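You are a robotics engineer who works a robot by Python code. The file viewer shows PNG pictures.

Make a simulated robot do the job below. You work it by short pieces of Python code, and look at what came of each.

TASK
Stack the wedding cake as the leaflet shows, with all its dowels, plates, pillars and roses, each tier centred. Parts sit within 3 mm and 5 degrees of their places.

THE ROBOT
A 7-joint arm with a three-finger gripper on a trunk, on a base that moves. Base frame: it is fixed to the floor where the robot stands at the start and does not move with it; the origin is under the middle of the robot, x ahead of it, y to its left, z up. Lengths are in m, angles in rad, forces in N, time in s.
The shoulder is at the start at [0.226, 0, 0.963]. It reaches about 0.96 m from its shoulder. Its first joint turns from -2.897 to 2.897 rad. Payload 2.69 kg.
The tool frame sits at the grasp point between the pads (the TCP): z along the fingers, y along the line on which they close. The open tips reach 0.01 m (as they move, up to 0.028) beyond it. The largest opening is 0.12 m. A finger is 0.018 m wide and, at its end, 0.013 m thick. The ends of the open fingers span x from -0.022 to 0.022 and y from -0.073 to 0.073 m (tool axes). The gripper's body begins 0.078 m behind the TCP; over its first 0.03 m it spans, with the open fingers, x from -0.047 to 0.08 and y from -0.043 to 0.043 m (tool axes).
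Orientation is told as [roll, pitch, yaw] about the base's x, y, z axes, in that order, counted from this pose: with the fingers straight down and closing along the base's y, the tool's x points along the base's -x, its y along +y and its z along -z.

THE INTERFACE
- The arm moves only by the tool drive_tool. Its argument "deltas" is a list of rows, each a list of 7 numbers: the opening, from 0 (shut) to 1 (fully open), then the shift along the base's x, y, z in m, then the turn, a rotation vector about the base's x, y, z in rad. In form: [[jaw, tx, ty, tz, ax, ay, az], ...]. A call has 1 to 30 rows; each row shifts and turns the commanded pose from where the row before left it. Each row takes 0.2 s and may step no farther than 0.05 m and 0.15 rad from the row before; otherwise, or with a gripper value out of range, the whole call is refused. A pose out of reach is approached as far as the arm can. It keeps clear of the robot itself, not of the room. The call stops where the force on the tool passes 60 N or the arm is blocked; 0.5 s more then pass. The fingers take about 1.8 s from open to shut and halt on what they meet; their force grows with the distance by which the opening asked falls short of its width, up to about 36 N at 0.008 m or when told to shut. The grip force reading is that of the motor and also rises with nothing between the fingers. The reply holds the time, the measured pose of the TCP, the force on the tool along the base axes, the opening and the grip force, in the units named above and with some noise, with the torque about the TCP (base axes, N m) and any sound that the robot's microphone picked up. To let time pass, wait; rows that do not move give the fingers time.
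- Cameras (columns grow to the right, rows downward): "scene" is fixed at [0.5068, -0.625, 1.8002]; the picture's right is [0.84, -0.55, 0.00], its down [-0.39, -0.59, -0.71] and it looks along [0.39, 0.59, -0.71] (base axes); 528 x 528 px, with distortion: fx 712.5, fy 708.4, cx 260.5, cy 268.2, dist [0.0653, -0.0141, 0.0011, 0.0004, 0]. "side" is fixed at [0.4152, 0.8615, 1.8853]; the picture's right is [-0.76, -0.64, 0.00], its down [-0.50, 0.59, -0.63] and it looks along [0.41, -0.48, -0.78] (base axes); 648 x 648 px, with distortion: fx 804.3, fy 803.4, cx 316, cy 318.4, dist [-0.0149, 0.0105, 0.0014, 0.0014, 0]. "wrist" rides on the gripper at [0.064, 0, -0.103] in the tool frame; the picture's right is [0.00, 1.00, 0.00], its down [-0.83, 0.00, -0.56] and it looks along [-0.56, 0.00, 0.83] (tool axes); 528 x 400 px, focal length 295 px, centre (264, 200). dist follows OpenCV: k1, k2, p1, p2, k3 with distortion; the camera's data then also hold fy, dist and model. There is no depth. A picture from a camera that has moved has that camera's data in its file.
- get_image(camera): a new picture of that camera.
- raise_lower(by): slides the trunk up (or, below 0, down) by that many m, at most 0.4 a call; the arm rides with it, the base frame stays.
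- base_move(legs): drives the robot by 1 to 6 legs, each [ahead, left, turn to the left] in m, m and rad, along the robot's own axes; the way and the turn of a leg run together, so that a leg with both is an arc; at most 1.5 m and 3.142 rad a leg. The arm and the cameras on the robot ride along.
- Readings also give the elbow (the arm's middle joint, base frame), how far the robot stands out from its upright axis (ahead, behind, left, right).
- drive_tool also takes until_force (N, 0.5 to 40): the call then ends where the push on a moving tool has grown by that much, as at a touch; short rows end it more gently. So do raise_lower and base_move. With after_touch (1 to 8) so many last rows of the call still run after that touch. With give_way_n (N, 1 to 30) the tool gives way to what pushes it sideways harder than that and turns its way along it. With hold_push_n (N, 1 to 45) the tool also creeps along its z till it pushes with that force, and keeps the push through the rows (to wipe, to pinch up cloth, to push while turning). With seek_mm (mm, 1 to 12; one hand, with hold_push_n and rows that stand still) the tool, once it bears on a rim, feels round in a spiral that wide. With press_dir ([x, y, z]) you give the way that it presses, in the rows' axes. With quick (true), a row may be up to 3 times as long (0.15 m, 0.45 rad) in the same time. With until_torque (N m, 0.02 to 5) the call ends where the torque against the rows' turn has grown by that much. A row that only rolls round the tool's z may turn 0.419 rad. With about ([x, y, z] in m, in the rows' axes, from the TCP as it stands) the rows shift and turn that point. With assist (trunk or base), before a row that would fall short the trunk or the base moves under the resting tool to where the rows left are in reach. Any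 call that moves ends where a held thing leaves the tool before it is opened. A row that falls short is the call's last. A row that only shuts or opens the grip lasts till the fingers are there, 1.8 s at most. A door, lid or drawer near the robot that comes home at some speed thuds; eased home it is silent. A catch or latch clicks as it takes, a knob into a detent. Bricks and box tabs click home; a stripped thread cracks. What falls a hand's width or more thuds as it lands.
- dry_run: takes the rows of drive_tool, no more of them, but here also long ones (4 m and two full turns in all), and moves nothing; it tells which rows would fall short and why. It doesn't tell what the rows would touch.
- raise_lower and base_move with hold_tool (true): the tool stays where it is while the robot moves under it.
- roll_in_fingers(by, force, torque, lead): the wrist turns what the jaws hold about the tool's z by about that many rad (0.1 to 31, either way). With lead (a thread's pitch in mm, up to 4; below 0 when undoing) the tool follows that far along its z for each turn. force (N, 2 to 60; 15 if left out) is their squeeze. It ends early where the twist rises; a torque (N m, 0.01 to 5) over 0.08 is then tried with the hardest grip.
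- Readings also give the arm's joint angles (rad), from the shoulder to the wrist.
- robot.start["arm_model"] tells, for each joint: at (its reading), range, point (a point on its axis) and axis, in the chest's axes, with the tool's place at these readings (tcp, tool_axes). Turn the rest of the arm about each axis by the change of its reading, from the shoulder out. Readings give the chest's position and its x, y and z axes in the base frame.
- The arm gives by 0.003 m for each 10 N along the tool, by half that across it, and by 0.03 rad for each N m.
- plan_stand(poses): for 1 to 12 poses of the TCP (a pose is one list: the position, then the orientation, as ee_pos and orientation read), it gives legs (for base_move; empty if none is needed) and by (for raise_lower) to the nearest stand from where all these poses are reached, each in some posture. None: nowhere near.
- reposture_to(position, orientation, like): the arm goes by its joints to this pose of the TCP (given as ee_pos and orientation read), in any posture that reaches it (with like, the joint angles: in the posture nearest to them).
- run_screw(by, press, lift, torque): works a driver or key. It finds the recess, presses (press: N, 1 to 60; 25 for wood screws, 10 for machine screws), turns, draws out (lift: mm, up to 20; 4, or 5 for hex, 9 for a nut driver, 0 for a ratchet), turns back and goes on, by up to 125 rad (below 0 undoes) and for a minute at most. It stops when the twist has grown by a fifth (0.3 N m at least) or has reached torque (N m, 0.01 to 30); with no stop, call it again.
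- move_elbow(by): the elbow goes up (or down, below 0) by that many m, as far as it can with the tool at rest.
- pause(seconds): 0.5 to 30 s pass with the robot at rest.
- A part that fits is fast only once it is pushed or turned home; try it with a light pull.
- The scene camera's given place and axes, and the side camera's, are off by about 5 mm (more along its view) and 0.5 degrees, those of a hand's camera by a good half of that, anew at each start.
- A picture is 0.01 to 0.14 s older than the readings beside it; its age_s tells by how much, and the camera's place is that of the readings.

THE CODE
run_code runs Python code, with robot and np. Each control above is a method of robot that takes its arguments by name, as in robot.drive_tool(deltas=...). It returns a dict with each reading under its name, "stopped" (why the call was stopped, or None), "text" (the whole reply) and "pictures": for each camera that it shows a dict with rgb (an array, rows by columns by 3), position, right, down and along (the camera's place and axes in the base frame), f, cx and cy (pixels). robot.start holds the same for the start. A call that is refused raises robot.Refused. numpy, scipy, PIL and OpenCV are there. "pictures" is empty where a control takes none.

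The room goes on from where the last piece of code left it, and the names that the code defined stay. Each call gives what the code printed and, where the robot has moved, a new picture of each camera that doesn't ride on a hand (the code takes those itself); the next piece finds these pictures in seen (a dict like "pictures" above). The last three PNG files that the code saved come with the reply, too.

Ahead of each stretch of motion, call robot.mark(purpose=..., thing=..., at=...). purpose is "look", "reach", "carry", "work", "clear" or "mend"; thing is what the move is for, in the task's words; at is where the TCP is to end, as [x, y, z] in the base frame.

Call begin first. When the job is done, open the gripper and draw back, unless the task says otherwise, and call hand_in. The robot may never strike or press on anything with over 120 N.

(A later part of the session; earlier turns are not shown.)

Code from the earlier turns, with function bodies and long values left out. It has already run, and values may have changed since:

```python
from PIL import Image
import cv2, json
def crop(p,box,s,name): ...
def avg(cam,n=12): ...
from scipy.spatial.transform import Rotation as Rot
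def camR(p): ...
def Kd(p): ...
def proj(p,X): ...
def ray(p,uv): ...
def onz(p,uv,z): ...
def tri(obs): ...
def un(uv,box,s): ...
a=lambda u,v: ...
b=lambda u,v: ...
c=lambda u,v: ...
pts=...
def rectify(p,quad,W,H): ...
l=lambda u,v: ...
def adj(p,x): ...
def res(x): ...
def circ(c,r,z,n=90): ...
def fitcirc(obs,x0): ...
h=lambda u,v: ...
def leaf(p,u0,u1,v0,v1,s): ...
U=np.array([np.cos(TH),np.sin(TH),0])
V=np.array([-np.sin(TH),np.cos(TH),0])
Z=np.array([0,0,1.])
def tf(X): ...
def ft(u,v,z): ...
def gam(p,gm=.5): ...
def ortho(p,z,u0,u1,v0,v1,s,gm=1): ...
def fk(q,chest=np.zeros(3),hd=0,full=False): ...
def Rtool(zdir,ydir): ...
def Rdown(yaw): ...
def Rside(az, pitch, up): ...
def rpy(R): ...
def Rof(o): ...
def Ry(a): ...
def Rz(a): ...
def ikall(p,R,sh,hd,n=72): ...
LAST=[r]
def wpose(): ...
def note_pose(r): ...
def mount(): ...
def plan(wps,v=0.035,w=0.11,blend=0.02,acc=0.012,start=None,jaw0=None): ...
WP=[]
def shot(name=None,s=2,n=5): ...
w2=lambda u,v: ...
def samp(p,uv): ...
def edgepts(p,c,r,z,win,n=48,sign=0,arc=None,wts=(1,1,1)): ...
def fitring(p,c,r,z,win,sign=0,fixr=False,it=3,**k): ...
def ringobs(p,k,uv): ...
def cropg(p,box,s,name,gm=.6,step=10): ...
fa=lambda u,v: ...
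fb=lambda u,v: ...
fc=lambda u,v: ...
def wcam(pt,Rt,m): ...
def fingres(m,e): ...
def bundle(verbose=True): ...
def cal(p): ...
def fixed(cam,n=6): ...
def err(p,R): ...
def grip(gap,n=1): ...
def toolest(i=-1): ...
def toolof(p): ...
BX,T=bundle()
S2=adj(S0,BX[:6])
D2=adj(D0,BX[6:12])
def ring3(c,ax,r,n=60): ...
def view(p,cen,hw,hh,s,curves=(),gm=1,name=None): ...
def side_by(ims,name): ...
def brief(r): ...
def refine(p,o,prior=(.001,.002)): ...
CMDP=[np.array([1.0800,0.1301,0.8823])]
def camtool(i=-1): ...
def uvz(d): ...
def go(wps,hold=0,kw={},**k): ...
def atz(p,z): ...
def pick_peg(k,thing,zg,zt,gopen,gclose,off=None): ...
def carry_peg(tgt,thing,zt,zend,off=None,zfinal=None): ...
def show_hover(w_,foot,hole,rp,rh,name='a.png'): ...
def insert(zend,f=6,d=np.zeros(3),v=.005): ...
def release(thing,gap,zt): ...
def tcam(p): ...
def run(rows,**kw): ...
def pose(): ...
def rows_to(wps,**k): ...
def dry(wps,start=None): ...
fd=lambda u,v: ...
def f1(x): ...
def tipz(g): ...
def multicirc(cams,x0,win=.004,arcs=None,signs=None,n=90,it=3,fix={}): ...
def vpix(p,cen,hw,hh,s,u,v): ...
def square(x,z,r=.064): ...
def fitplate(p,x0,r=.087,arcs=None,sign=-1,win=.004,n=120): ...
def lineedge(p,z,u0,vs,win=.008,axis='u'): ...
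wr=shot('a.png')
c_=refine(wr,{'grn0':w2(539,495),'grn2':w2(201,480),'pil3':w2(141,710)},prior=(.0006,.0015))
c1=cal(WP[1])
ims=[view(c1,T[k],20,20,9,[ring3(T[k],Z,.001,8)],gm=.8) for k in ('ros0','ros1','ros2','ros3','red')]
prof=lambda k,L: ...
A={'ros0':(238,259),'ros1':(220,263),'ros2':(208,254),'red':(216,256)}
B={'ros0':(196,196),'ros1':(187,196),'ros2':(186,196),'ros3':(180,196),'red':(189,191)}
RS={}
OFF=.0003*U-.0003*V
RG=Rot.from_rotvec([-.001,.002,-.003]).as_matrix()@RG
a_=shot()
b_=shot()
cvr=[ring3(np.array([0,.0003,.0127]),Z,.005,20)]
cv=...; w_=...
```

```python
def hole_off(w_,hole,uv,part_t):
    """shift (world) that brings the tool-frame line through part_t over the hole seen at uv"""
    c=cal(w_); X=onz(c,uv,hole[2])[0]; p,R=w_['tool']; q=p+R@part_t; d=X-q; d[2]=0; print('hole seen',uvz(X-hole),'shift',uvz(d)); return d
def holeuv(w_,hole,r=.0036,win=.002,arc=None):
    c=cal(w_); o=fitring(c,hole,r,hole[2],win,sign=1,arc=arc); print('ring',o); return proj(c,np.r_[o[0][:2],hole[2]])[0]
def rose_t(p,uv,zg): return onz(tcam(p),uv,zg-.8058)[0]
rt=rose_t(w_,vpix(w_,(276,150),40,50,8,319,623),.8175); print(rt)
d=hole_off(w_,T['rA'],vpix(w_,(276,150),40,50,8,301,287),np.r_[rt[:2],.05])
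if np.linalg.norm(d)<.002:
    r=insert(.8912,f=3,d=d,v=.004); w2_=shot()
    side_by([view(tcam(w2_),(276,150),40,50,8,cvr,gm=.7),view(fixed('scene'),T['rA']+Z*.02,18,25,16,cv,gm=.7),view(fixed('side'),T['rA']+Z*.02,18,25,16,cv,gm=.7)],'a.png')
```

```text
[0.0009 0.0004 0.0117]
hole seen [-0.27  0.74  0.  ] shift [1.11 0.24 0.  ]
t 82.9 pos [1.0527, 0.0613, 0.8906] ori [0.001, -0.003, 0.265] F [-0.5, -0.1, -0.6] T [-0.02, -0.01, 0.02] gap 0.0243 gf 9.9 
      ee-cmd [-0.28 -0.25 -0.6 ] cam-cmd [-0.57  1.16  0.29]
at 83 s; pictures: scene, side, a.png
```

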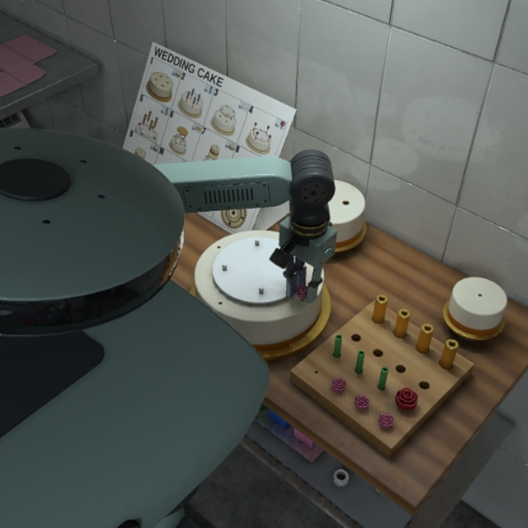

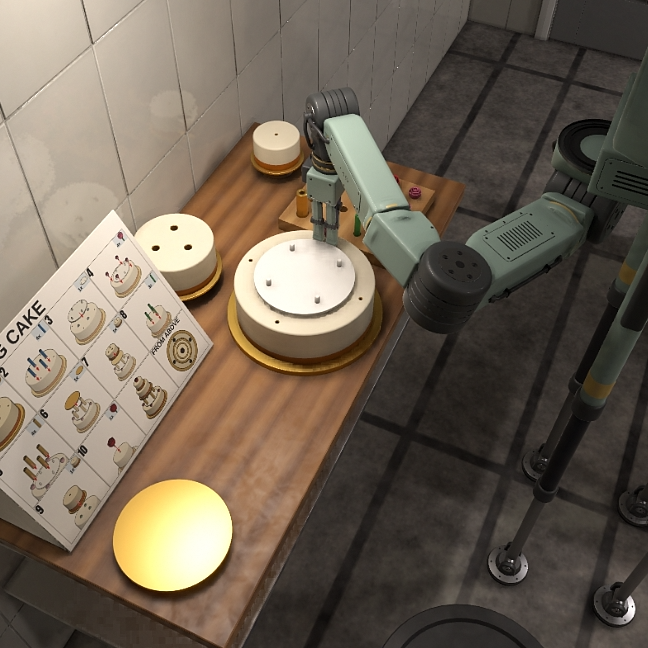

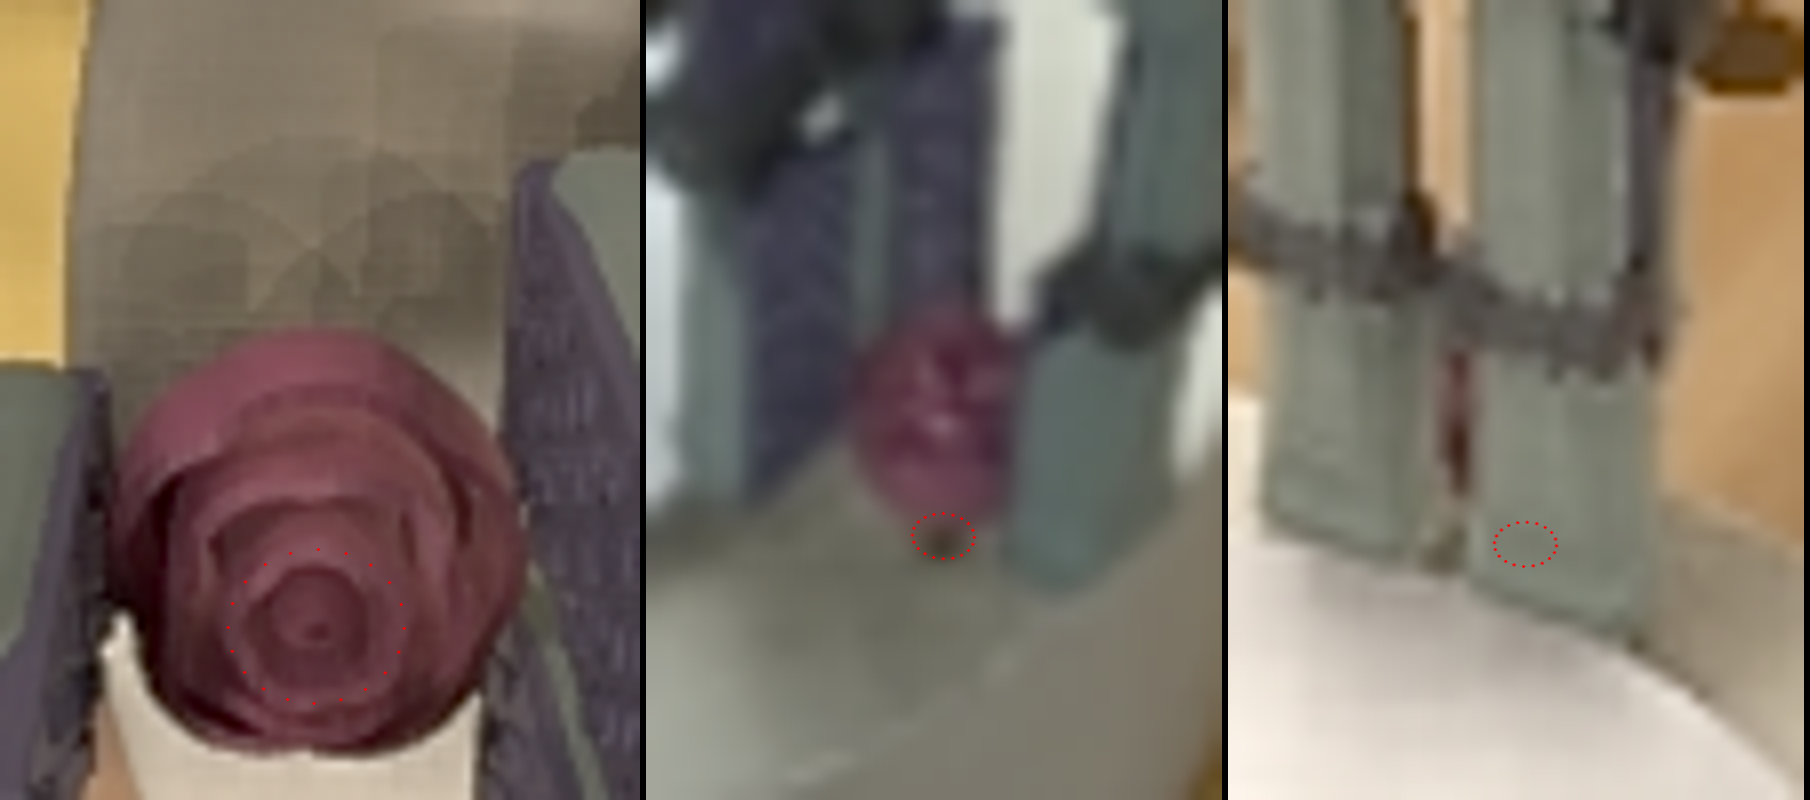

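```python
release('pink rose',.038,.925); w_=shot()
ims=[view(cal(w_),T['rA']+Z*.02,45,45,6,[ring3(T['rA']+Z*.0203,Z,.005,20)],gm=.7)]
a_,b_=pick_peg('ros1','pink rose',.8185,.92,.038,.021); zg=pose()[0][2]
side_by(ims+[view(tcam(x),(276,170),45,45,6,cvr,gm=.7) for x in (a_,b_)],'b.png')
def rose_hover(k,R=None):
    w_=carry_peg(T[k],'pink rose',.94,.917,zfinal=.891)
    cv=[ring3(T[k],Z,.0035,20)]
    side_by([view(tcam(w_),(276,150),40,50,8,cvr,gm=.7),view(fixed('scene'),T[k]+Z*.02,18,25,16,cv,gm=.7),view(fixed('side'),T[k]+Z*.02,18,25,16,cv,gm=.7)],'a.png'); return w_
if LAST[0]['finger_force']>4:
    w_=rose_hover('rD'); print(LAST[0]['joint angles'])
    dry([(atz(T['rC'],.94),RG),(atz(T['rC'],.891),RG)]); dry([(atz(T['rB'],.94),RG),(atz(T['rB'],.891),RG)])
```

```text
t 83.7 pos [1.0527, 0.0613, 0.8905] ori [0.001, -0.003, 0.265] F [1.6, 0.2, 0.0] T [-0.01, -0.01, 0.02] gap 0.0384 gf 0.1 
   > mean force: [-0.05, 0.19, 0.25]
      ee-cmd [-0.02 -0.46 -0.54] cam-cmd [-0.33  0.86  0.45]
t 86.7 pos [1.0189, -0.096, 0.8179] ori [0.001, -0.003, 0.266] F [0.4, -0.2, -0.2] T [0.02, -0.01, -0.04] gap 0.0384 gf 0.1 
      ee-cmd [ 0.19  0.23 -0.6 ] cam-cmd [ 0.23 -0.54 -0.72]
t 87.5 pos [1.0187, -0.0956, 0.8178] ori [0.003, -0.001, 0.257] F [-0.9, 0.8, 0.6] T [0.0, 0.02, 0.0] gap 0.0245 gf 12.0 
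   > mean force: [-0.06, 0.52, 0.04]
      ee-cmd [-0.03  0.72 -0.28] cam-cmd [-0.78  0.76  1.56]
t 91.1 pos [1.128, 0.1881, 0.9167] ori [0.003, -0.002, 0.255] F [0.2, -0.1, 0.6] T [0.01, -0.03, 0.01] gap 0.0245 gf 11.2 
      ee-cmd [ 0.75 -1.36 -0.3 ] cam-cmd [-0.69 -1.35  0.49]
[-1.201, 1.745, 1.415, 1.597, 1.393, 1.719, 2.717]
every row is in reach
every row is in reach
at 91 s; pictures: scene, side, b.png, a.png
```

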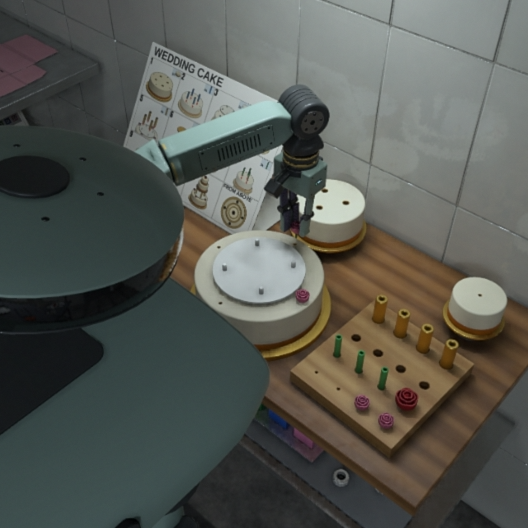

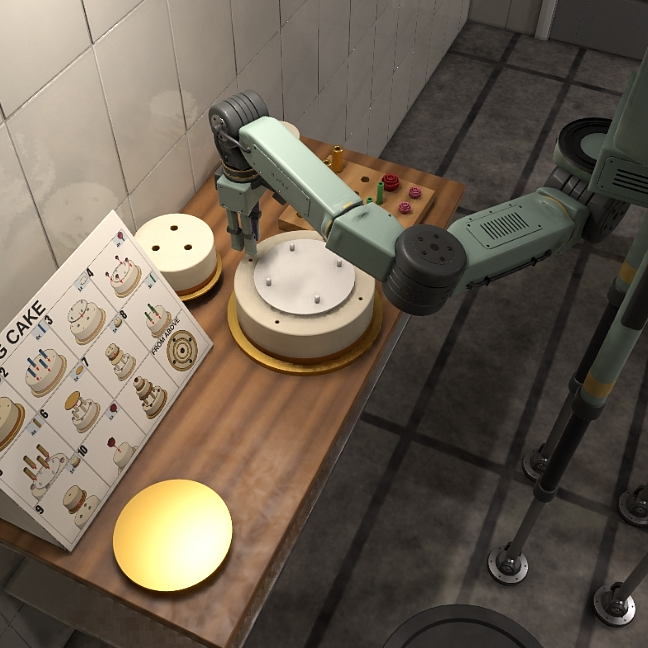

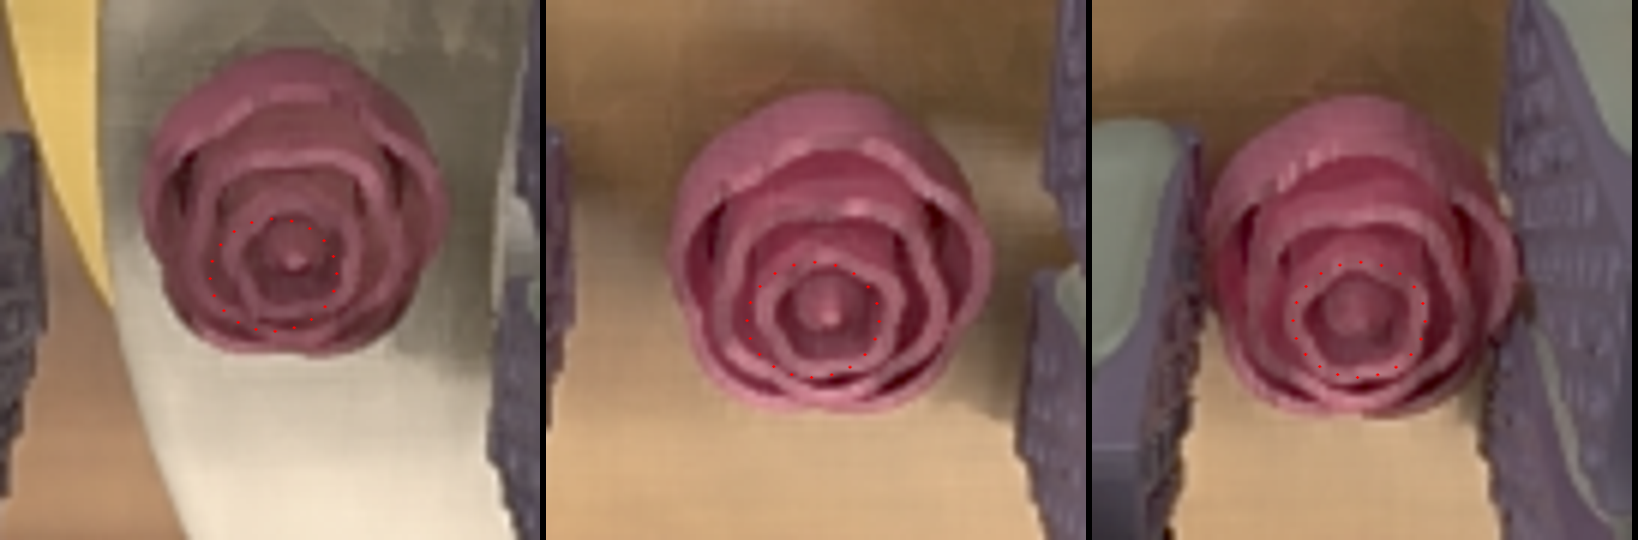

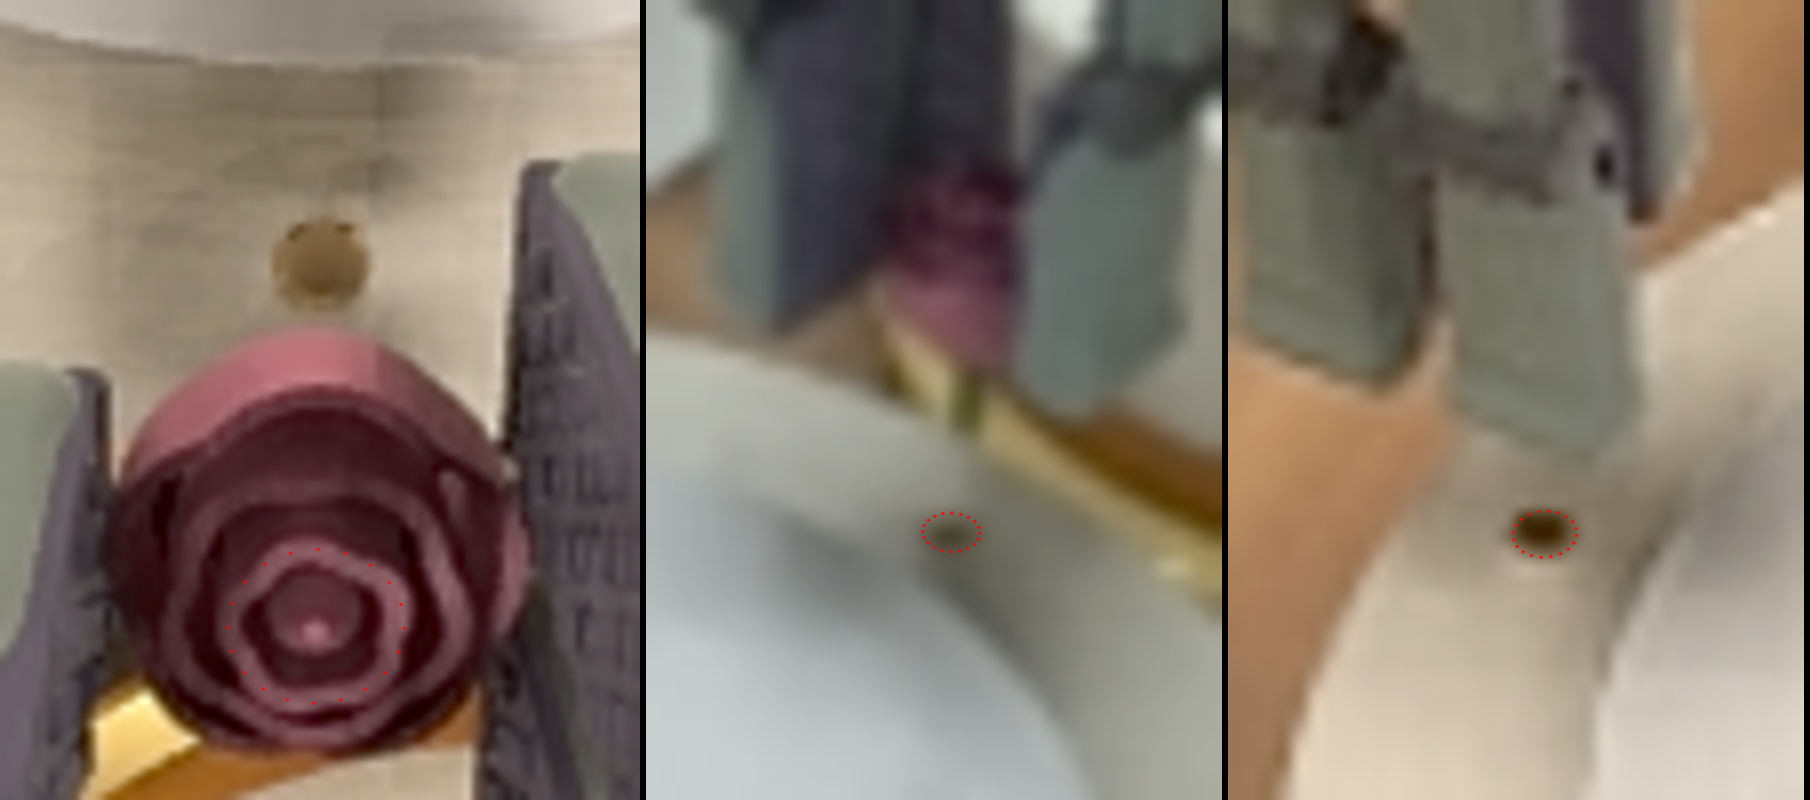

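```python
def rose_set(w_,k,huv,ruv,zg):
    rt=rose_t(w_,vpix(w_,(276,150),40,50,8,*ruv),zg); print(rt)
    d=hole_off(w_,T[k],vpix(w_,(276,150),40,50,8,*huv),np.r_[rt[:2],.05])
    assert np.linalg.norm(d)<.003
    r=insert(.8912,f=3,d=d,v=.004); x=shot()
    im0=view(tcam(x),(276,170),45,45,5,cvr,gm=.7)
    assert not r['stopped']
    release('pink rose',.038,.925); x=shot()
    return [im0,view(cal(x),T[k]+Z*.02,45,45,5,[ring3(T[k]+Z*.0203,Z,.005,20)],gm=.7)]
ims=rose_set(w_,'rD',(321,265),(318,621),zg)
OFF=.0003*U+.0002*V
a_,b_=pick_peg('ros2','pink rose',.8185,.925,.038,.021); zg=pose()[0][2]
side_by(ims+[view(tcam(x),(276,170),45,45,5,cvr,gm=.7) for x in (a_,b_)],'b.png')
if LAST[0]['finger_force']>4: w_=rose_hover('rC'); print(LAST[0]['joint angles'])
```

```text
[0.0005 0.0004 0.0125]
hole seen [-0.48  0.94  0.  ] shift [-0.48  1.8   0.  ]
t 93.1 pos [1.127, 0.1902, 0.8918] ori [0.002, -0.002, 0.255] F [-1.0, 0.3, 0.3] T [0.03, 0.02, -0.01] gap 0.0245 gf 11.4 
      ee-cmd [0.7  0.01 0.6 ] cam-cmd [-0.91  1.89  1.18]
t 93.9 pos [1.127, 0.1902, 0.8916] ori [-0.001, -0.001, 0.264] F [1.2, 0.2, 0.3] T [-0.01, -0.01, 0.04] gap 0.0378 gf 0.1 
   > mean force: [-0.13, 0.11, -0.08]
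      ee-cmd [ 0.66 -0.49 -0.14] cam-cmd [ 0.18 -0.6   1.23]
t 97.7 pos [1.0291, -0.146, 0.8169] ori [0.002, 0.003, 0.256] F [-0.6, -0.5, -0.5] T [0.01, 0.0, -0.01] gap 0.0378 gf 0.0 
      ee-cmd [-0.4  -1.11 -1.6 ] cam-cmd [-1.09 -1.78  1.24]
t 98.4 pos [1.029, -0.1459, 0.8184] ori [0.004, 0.003, 0.256] F [0.2, 1.8, 0.0] T [0.01, 0.02, 0.03] gap 0.0242 gf 10.8 
   > mean force: [-0.19, 1.25, 0.35]
      ee-cmd [-0.03 -0.09  0.2 ] cam-cmd [-0.27  0.83 -0.43]
t 102.6 pos [0.9977, 0.2651, 0.9177] ori [0.002, 0.003, 0.256] F [-1.0, -0.7, -0.7] T [0.02, 0.01, -0.01] gap 0.0242 gf 10.3 
      ee-cmd [0.23 1.05 0.7 ] cam-cmd [0.93 0.92 0.08]
[-1.548, 1.716, 1.358, 1.74, 1.389, 1.758, 2.915]
at 103 s; pictures: scene, side, b.png, a.png
```

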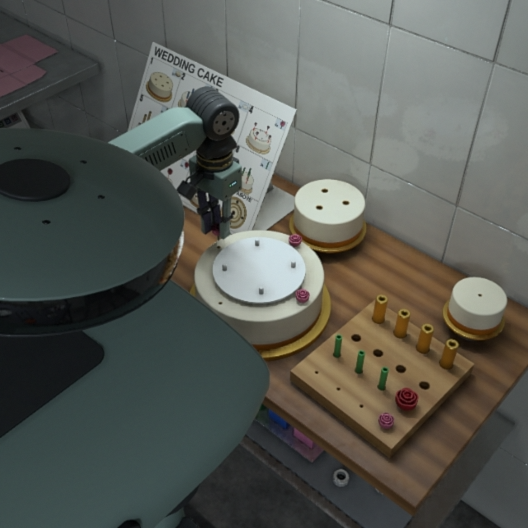

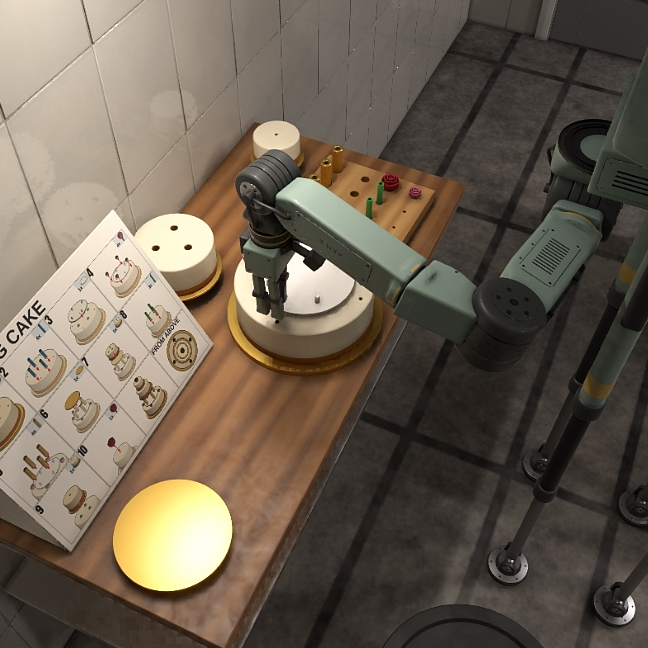

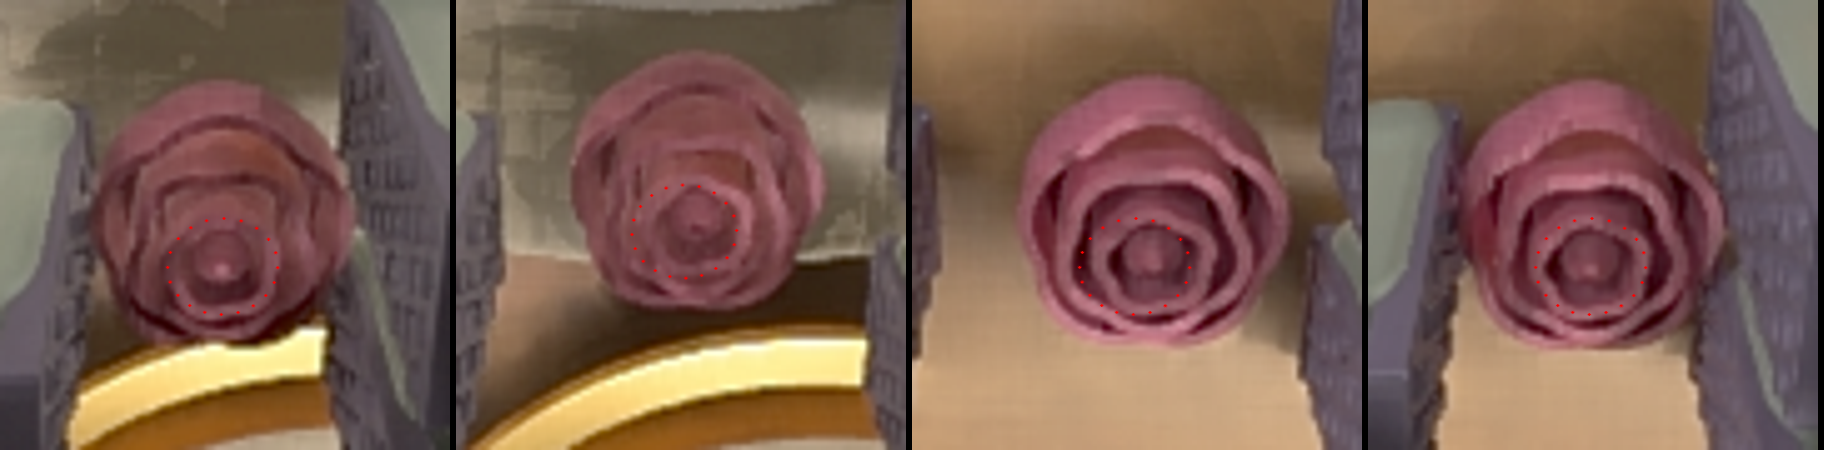

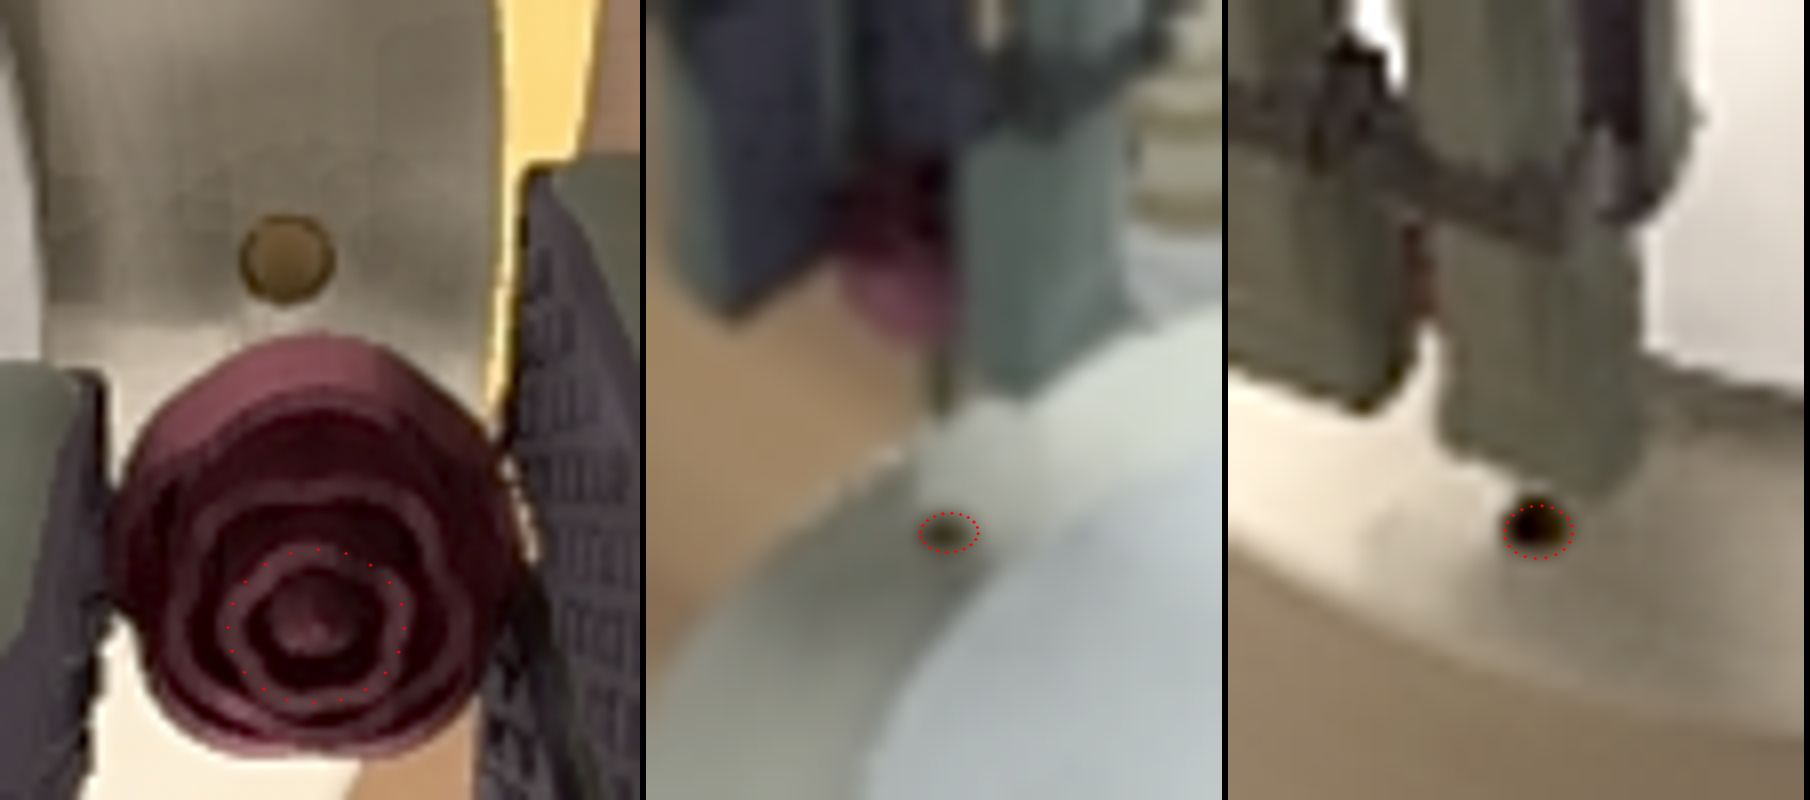

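```python
ims=rose_set(w_,'rC',(287,259),(318,626),zg)
OFF=.0003*U+.0006*V
a_,b_=pick_peg('ros3','pink rose',.8185,.925,.038,.021); zg=pose()[0][2]
side_by(ims+[view(tcam(x),(276,170),45,45,5,cvr,gm=.7) for x in (a_,b_)],'b.png')
OFF=.0003*U-.0003*V
if LAST[0]['finger_force']>4: w_=rose_hover('rB'); print(LAST[0]['joint angles'])
```

```text
[0.0003 0.0004 0.0124]
hole seen [-0.85  0.74  0.  ] shift [-1.13 -0.78  0.  ]
t 104.6 pos [0.9982, 0.2638, 0.8915] ori [0.002, 0.003, 0.256] F [0.9, -0.4, -0.4] T [0.0, 0.01, -0.01] gap 0.0242 gf 9.8 
      ee-cmd [ 1.18 -0.2   0.3 ] cam-cmd [ 0.63 -0.11  1.76]
t 105.4 pos [0.998, 0.2635, 0.8918] ori [0.002, 0.003, 0.256] F [-0.7, 0.2, 0.3] T [-0.01, 0.0, 0.0] gap 0.0382 gf 0.1 
   > mean force: [0.27, 0.22, 0.91]
      ee-cmd [ 0.29 -0.33  0.03] cam-cmd [-0.36 -0.29  1.49]
t 109.8 pos [1.0404, -0.1939, 0.8176] ori [0.004, 0.003, 0.256] F [0.2, -0.1, 0.1] T [-0.05, 0.01, 0.01] gap 0.0382 gf 0.1 
      ee-cmd [ 0.62 -0.8  -0.9 ] cam-cmd [-0.2  -1.34 -2.11]
t 111.3 pos [1.0403, -0.1938, 0.8178] ori [0.004, 0.003, 0.256] F [-0.3, 0.1, -0.6] T [-0.03, -0.01, 0.04] gap 0.0244 gf 10.3 
   > mean force: [-0.15, 0.05, 0.28]
      ee-cmd [ 0.36 -0.01  0.2 ] cam-cmd [-0.43 -0.55 -0.99]
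t 115.2 pos [0.9231, 0.1353, 0.9174] ori [0.004, 0.003, 0.256] F [1.5, -0.3, -0.6] T [-0.01, 0.02, 0.01] gap 0.0244 gf 9.6 
      ee-cmd [-0.15  0.47  0.4 ] cam-cmd [-2.38  0.75  0.87]
[-1.77, 1.749, 1.262, 2.246, 1.237, 1.698, 2.616]
at 115 s; pictures: scene, side, b.png, a.png
```

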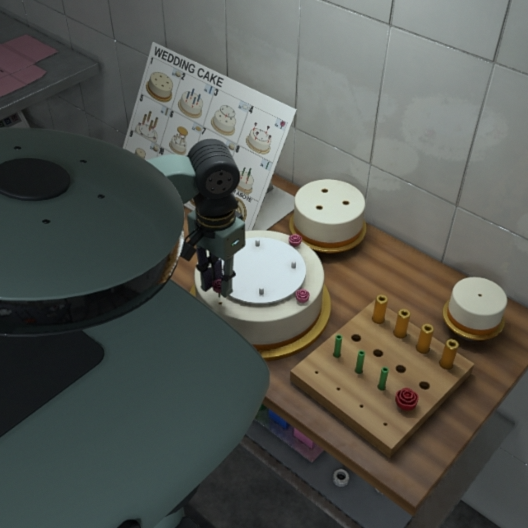

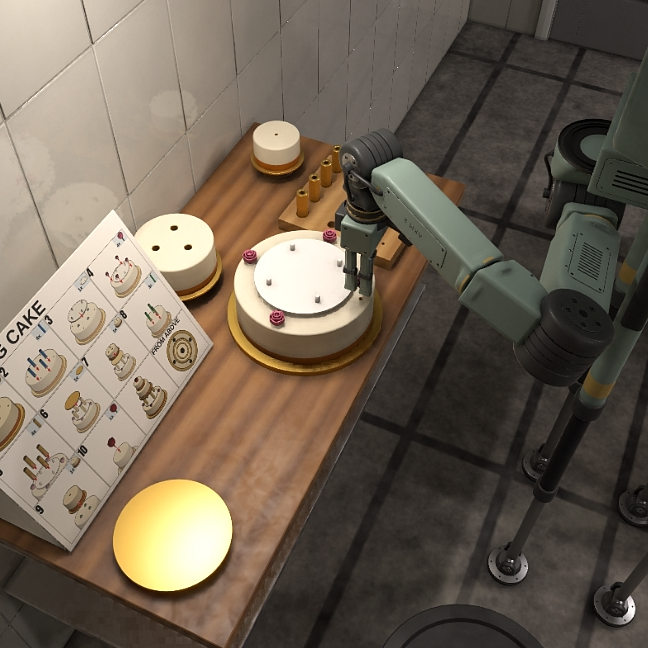

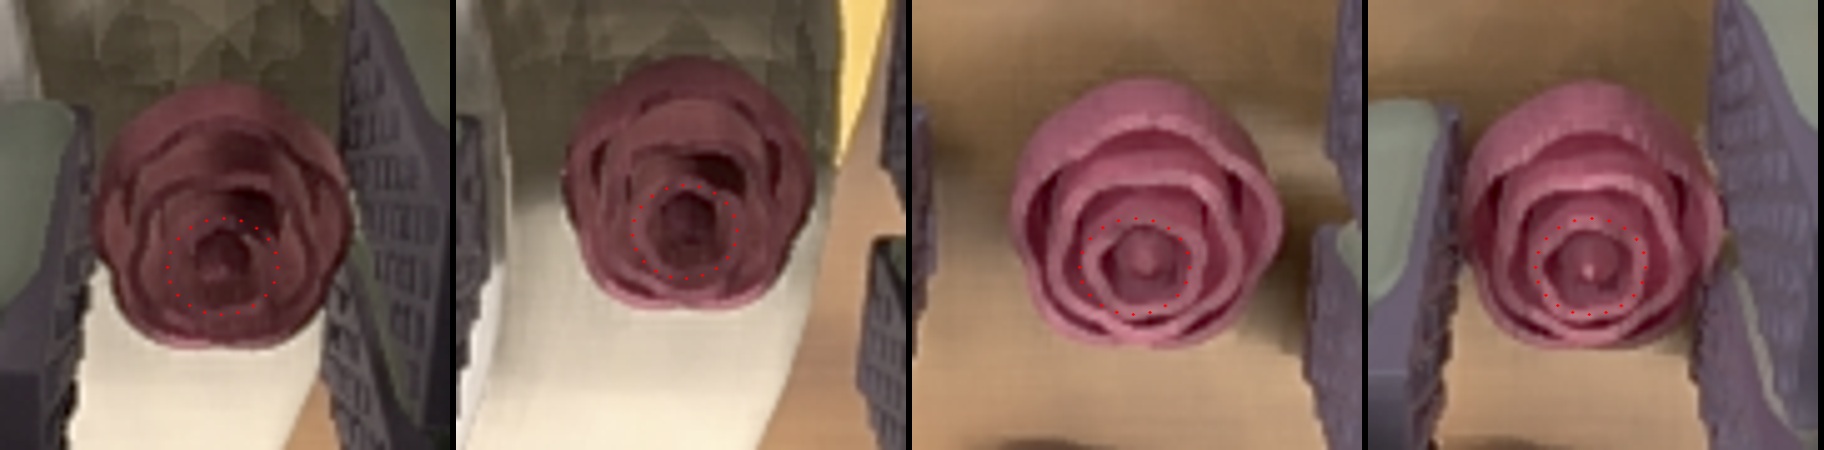

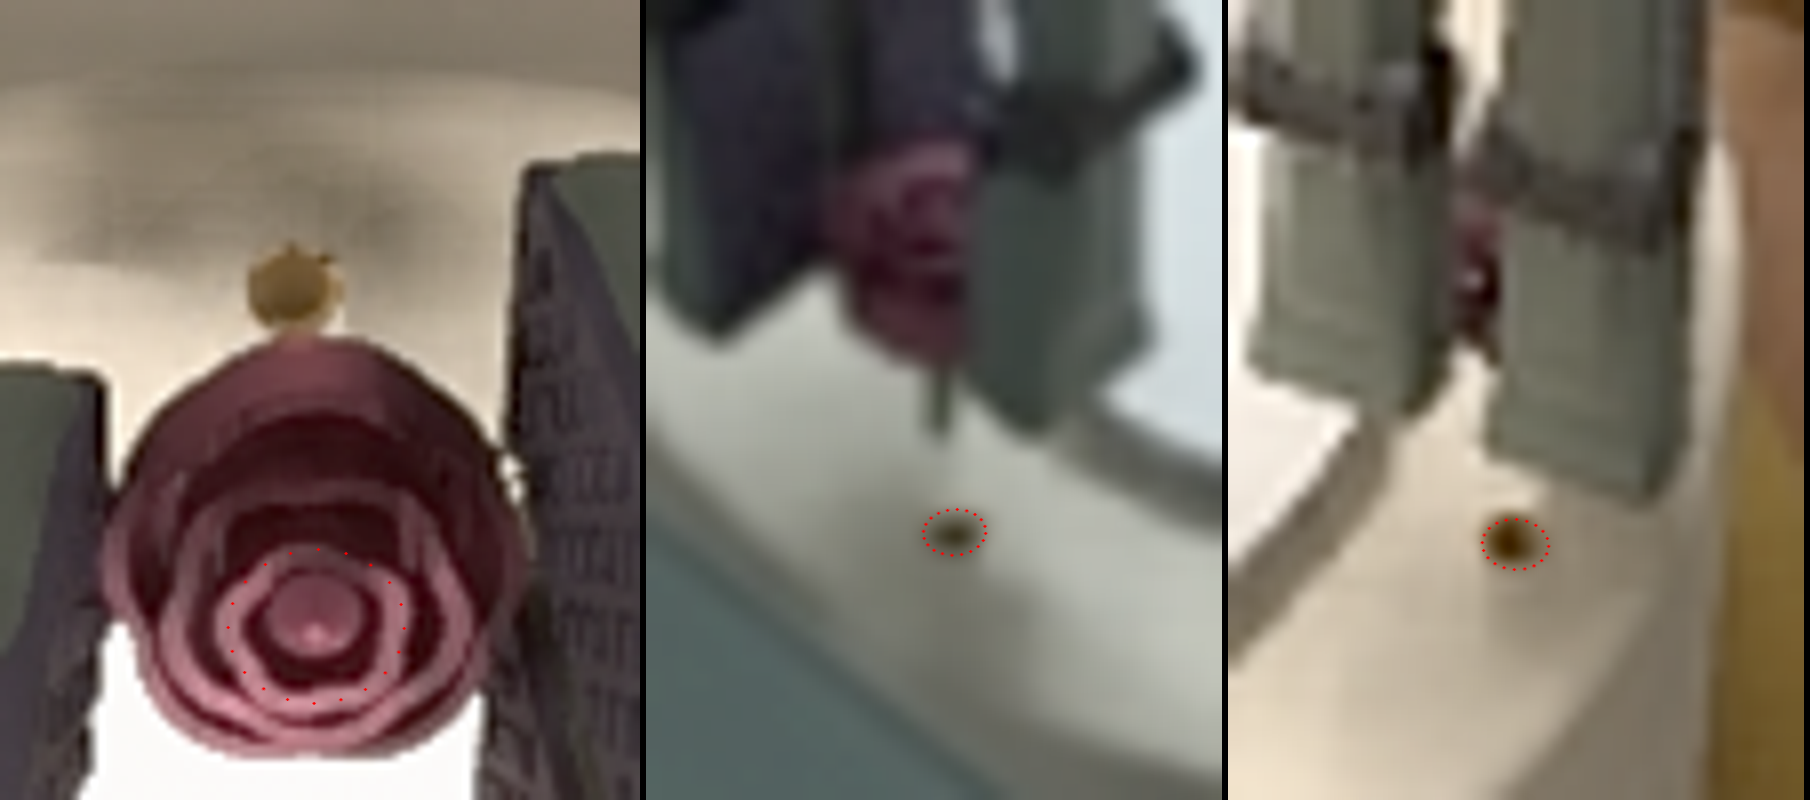

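```python
def rose_set(w_,k,huv,ruv,zg):
    rt=rose_t(w_,vpix(w_,(276,150),40,50,8,*ruv),zg); print(rt)
    d=hole_off(w_,T[k],vpix(w_,(276,150),40,50,8,*huv),np.r_[rt[:2],.05])
    assert np.linalg.norm(d)<.003
    r=insert(.8922,f=3,d=d,v=.004); x=shot()
    im0=view(tcam(x),(276,170),45,45,5,cvr,gm=.7)
    assert not r['stopped']
    release('pink rose',.036,.925); x=shot()
    return [im0,view(cal(x),T[k]+Z*.02,45,45,5,[ring3(T[k]+Z*.0203,Z,.005,20)],gm=.7)]
ims=rose_set(w_,'rB',(296,288),(315,626),zg)
RG=Rot.from_rotvec([-.002,-.001,0]).as_matrix()@RG
OFF=.0003*U
a_,b_=pick_peg('pil0','pillar',.848,.925,.035,.0135); zg=pose()[0][2]
cvp=[ring3(np.array([0,.0004,.0066]),Z,.0102,30)]
side_by(ims+[view(tcam(x),(276,170),45,55,5,cvp,gm=.7) for x in (a_,b_)],'b.png')
PE=dict(zip('ABCD',square(np.array([1.0249,.1625,.003]),.874)))
for k in PE: T['g'+k]=PE[k]
def pil_hover(k):
    w_=carry_peg(T[k],'pillar',.985,.972,zfinal=.945)
    cv=[ring3(T[k],Z,.0042,20),ring3(atz(T[k],pose()[0][2]-.084),Z,.0102,30)]
    side_by([view(cal(w_),(276,125),30,40,11,cv,gm=.8),view(fixed('scene'),T[k]+Z*.01,15,22,20,cv,gm=.8),view(fixed('side'),T[k]+Z*.01,15,22,20,cv,gm=.8)],'a.png'); return w_
if LAST[0]['finger_force']>10: w_=pil_hover('gD'); Image.fromarray(cv2.resize(w_['rgb'],None,fx=2,fy=2,interpolation=cv2.INTER_CUBIC)).save('c.png')
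```

```text
[0.0007 0.0002 0.0117]
hole seen [0.16 0.76 0.  ] shift [1.59 0.17 0.  ]
t 117.2 pos [0.9232, 0.1358, 0.8919] ori [0.002, 0.003, 0.256] F [-1.1, -0.1, 0.4] T [0.01, -0.01, -0.03] gap 0.0244 gf 9.7 
      ee-cmd [-0.84  0.38 -0.3 ] cam-cmd [-2.18  0.22  0.36]
t 118.0 pos [0.9231, 0.1358, 0.8919] ori [0.002, 0.003, 0.256] F [0.2, -0.6, 0.3] T [-0.01, 0.0, 0.03] gap 0.0355 gf 0.0 
   > mean force: [-0.02, 0.24, 0.15]
      ee-cmd [-0.04  0.2  -0.28] cam-cmd [-1.28  0.01  0.39]
t 121.4 pos [1.1792, -0.0105, 0.8478] ori [0.002, 0.003, 0.256] F [-0.1, -0.4, -0.8] T [-0.01, 0.02, 0.03] gap 0.0355 gf 0.0 
      ee-cmd [-0.2  -0.54 -0.2 ] cam-cmd [ 0.01 -0.49  0.6 ]
t 122.6 pos [1.1793, -0.0105, 0.8479] ori [0.002, 0.003, 0.256] F [-0.1, 0.3, 0.8] T [-0.03, -0.01, -0.01] gap 0.0208 gf 27.6 
   > mean force: [-0.18, 0.02, -0.05]
      ee-cmd [-0.02 -0.23 -0.18] cam-cmd [ 0.09 -0.15  0.53]
t 126.0 pos [1.0594, 0.218, 0.9722] ori [0.002, 0.003, 0.256] F [-0.3, 0.5, -0.6] T [0.01, 0.02, 0.03] gap 0.0208 gf 28.3 
      ee-cmd [ 2.27 -0.71  0.2 ] cam-cmd [ 1.41 -1.78 -0.32]
at 126 s; pictures: scene, side, b.png, a.png, c.png
```

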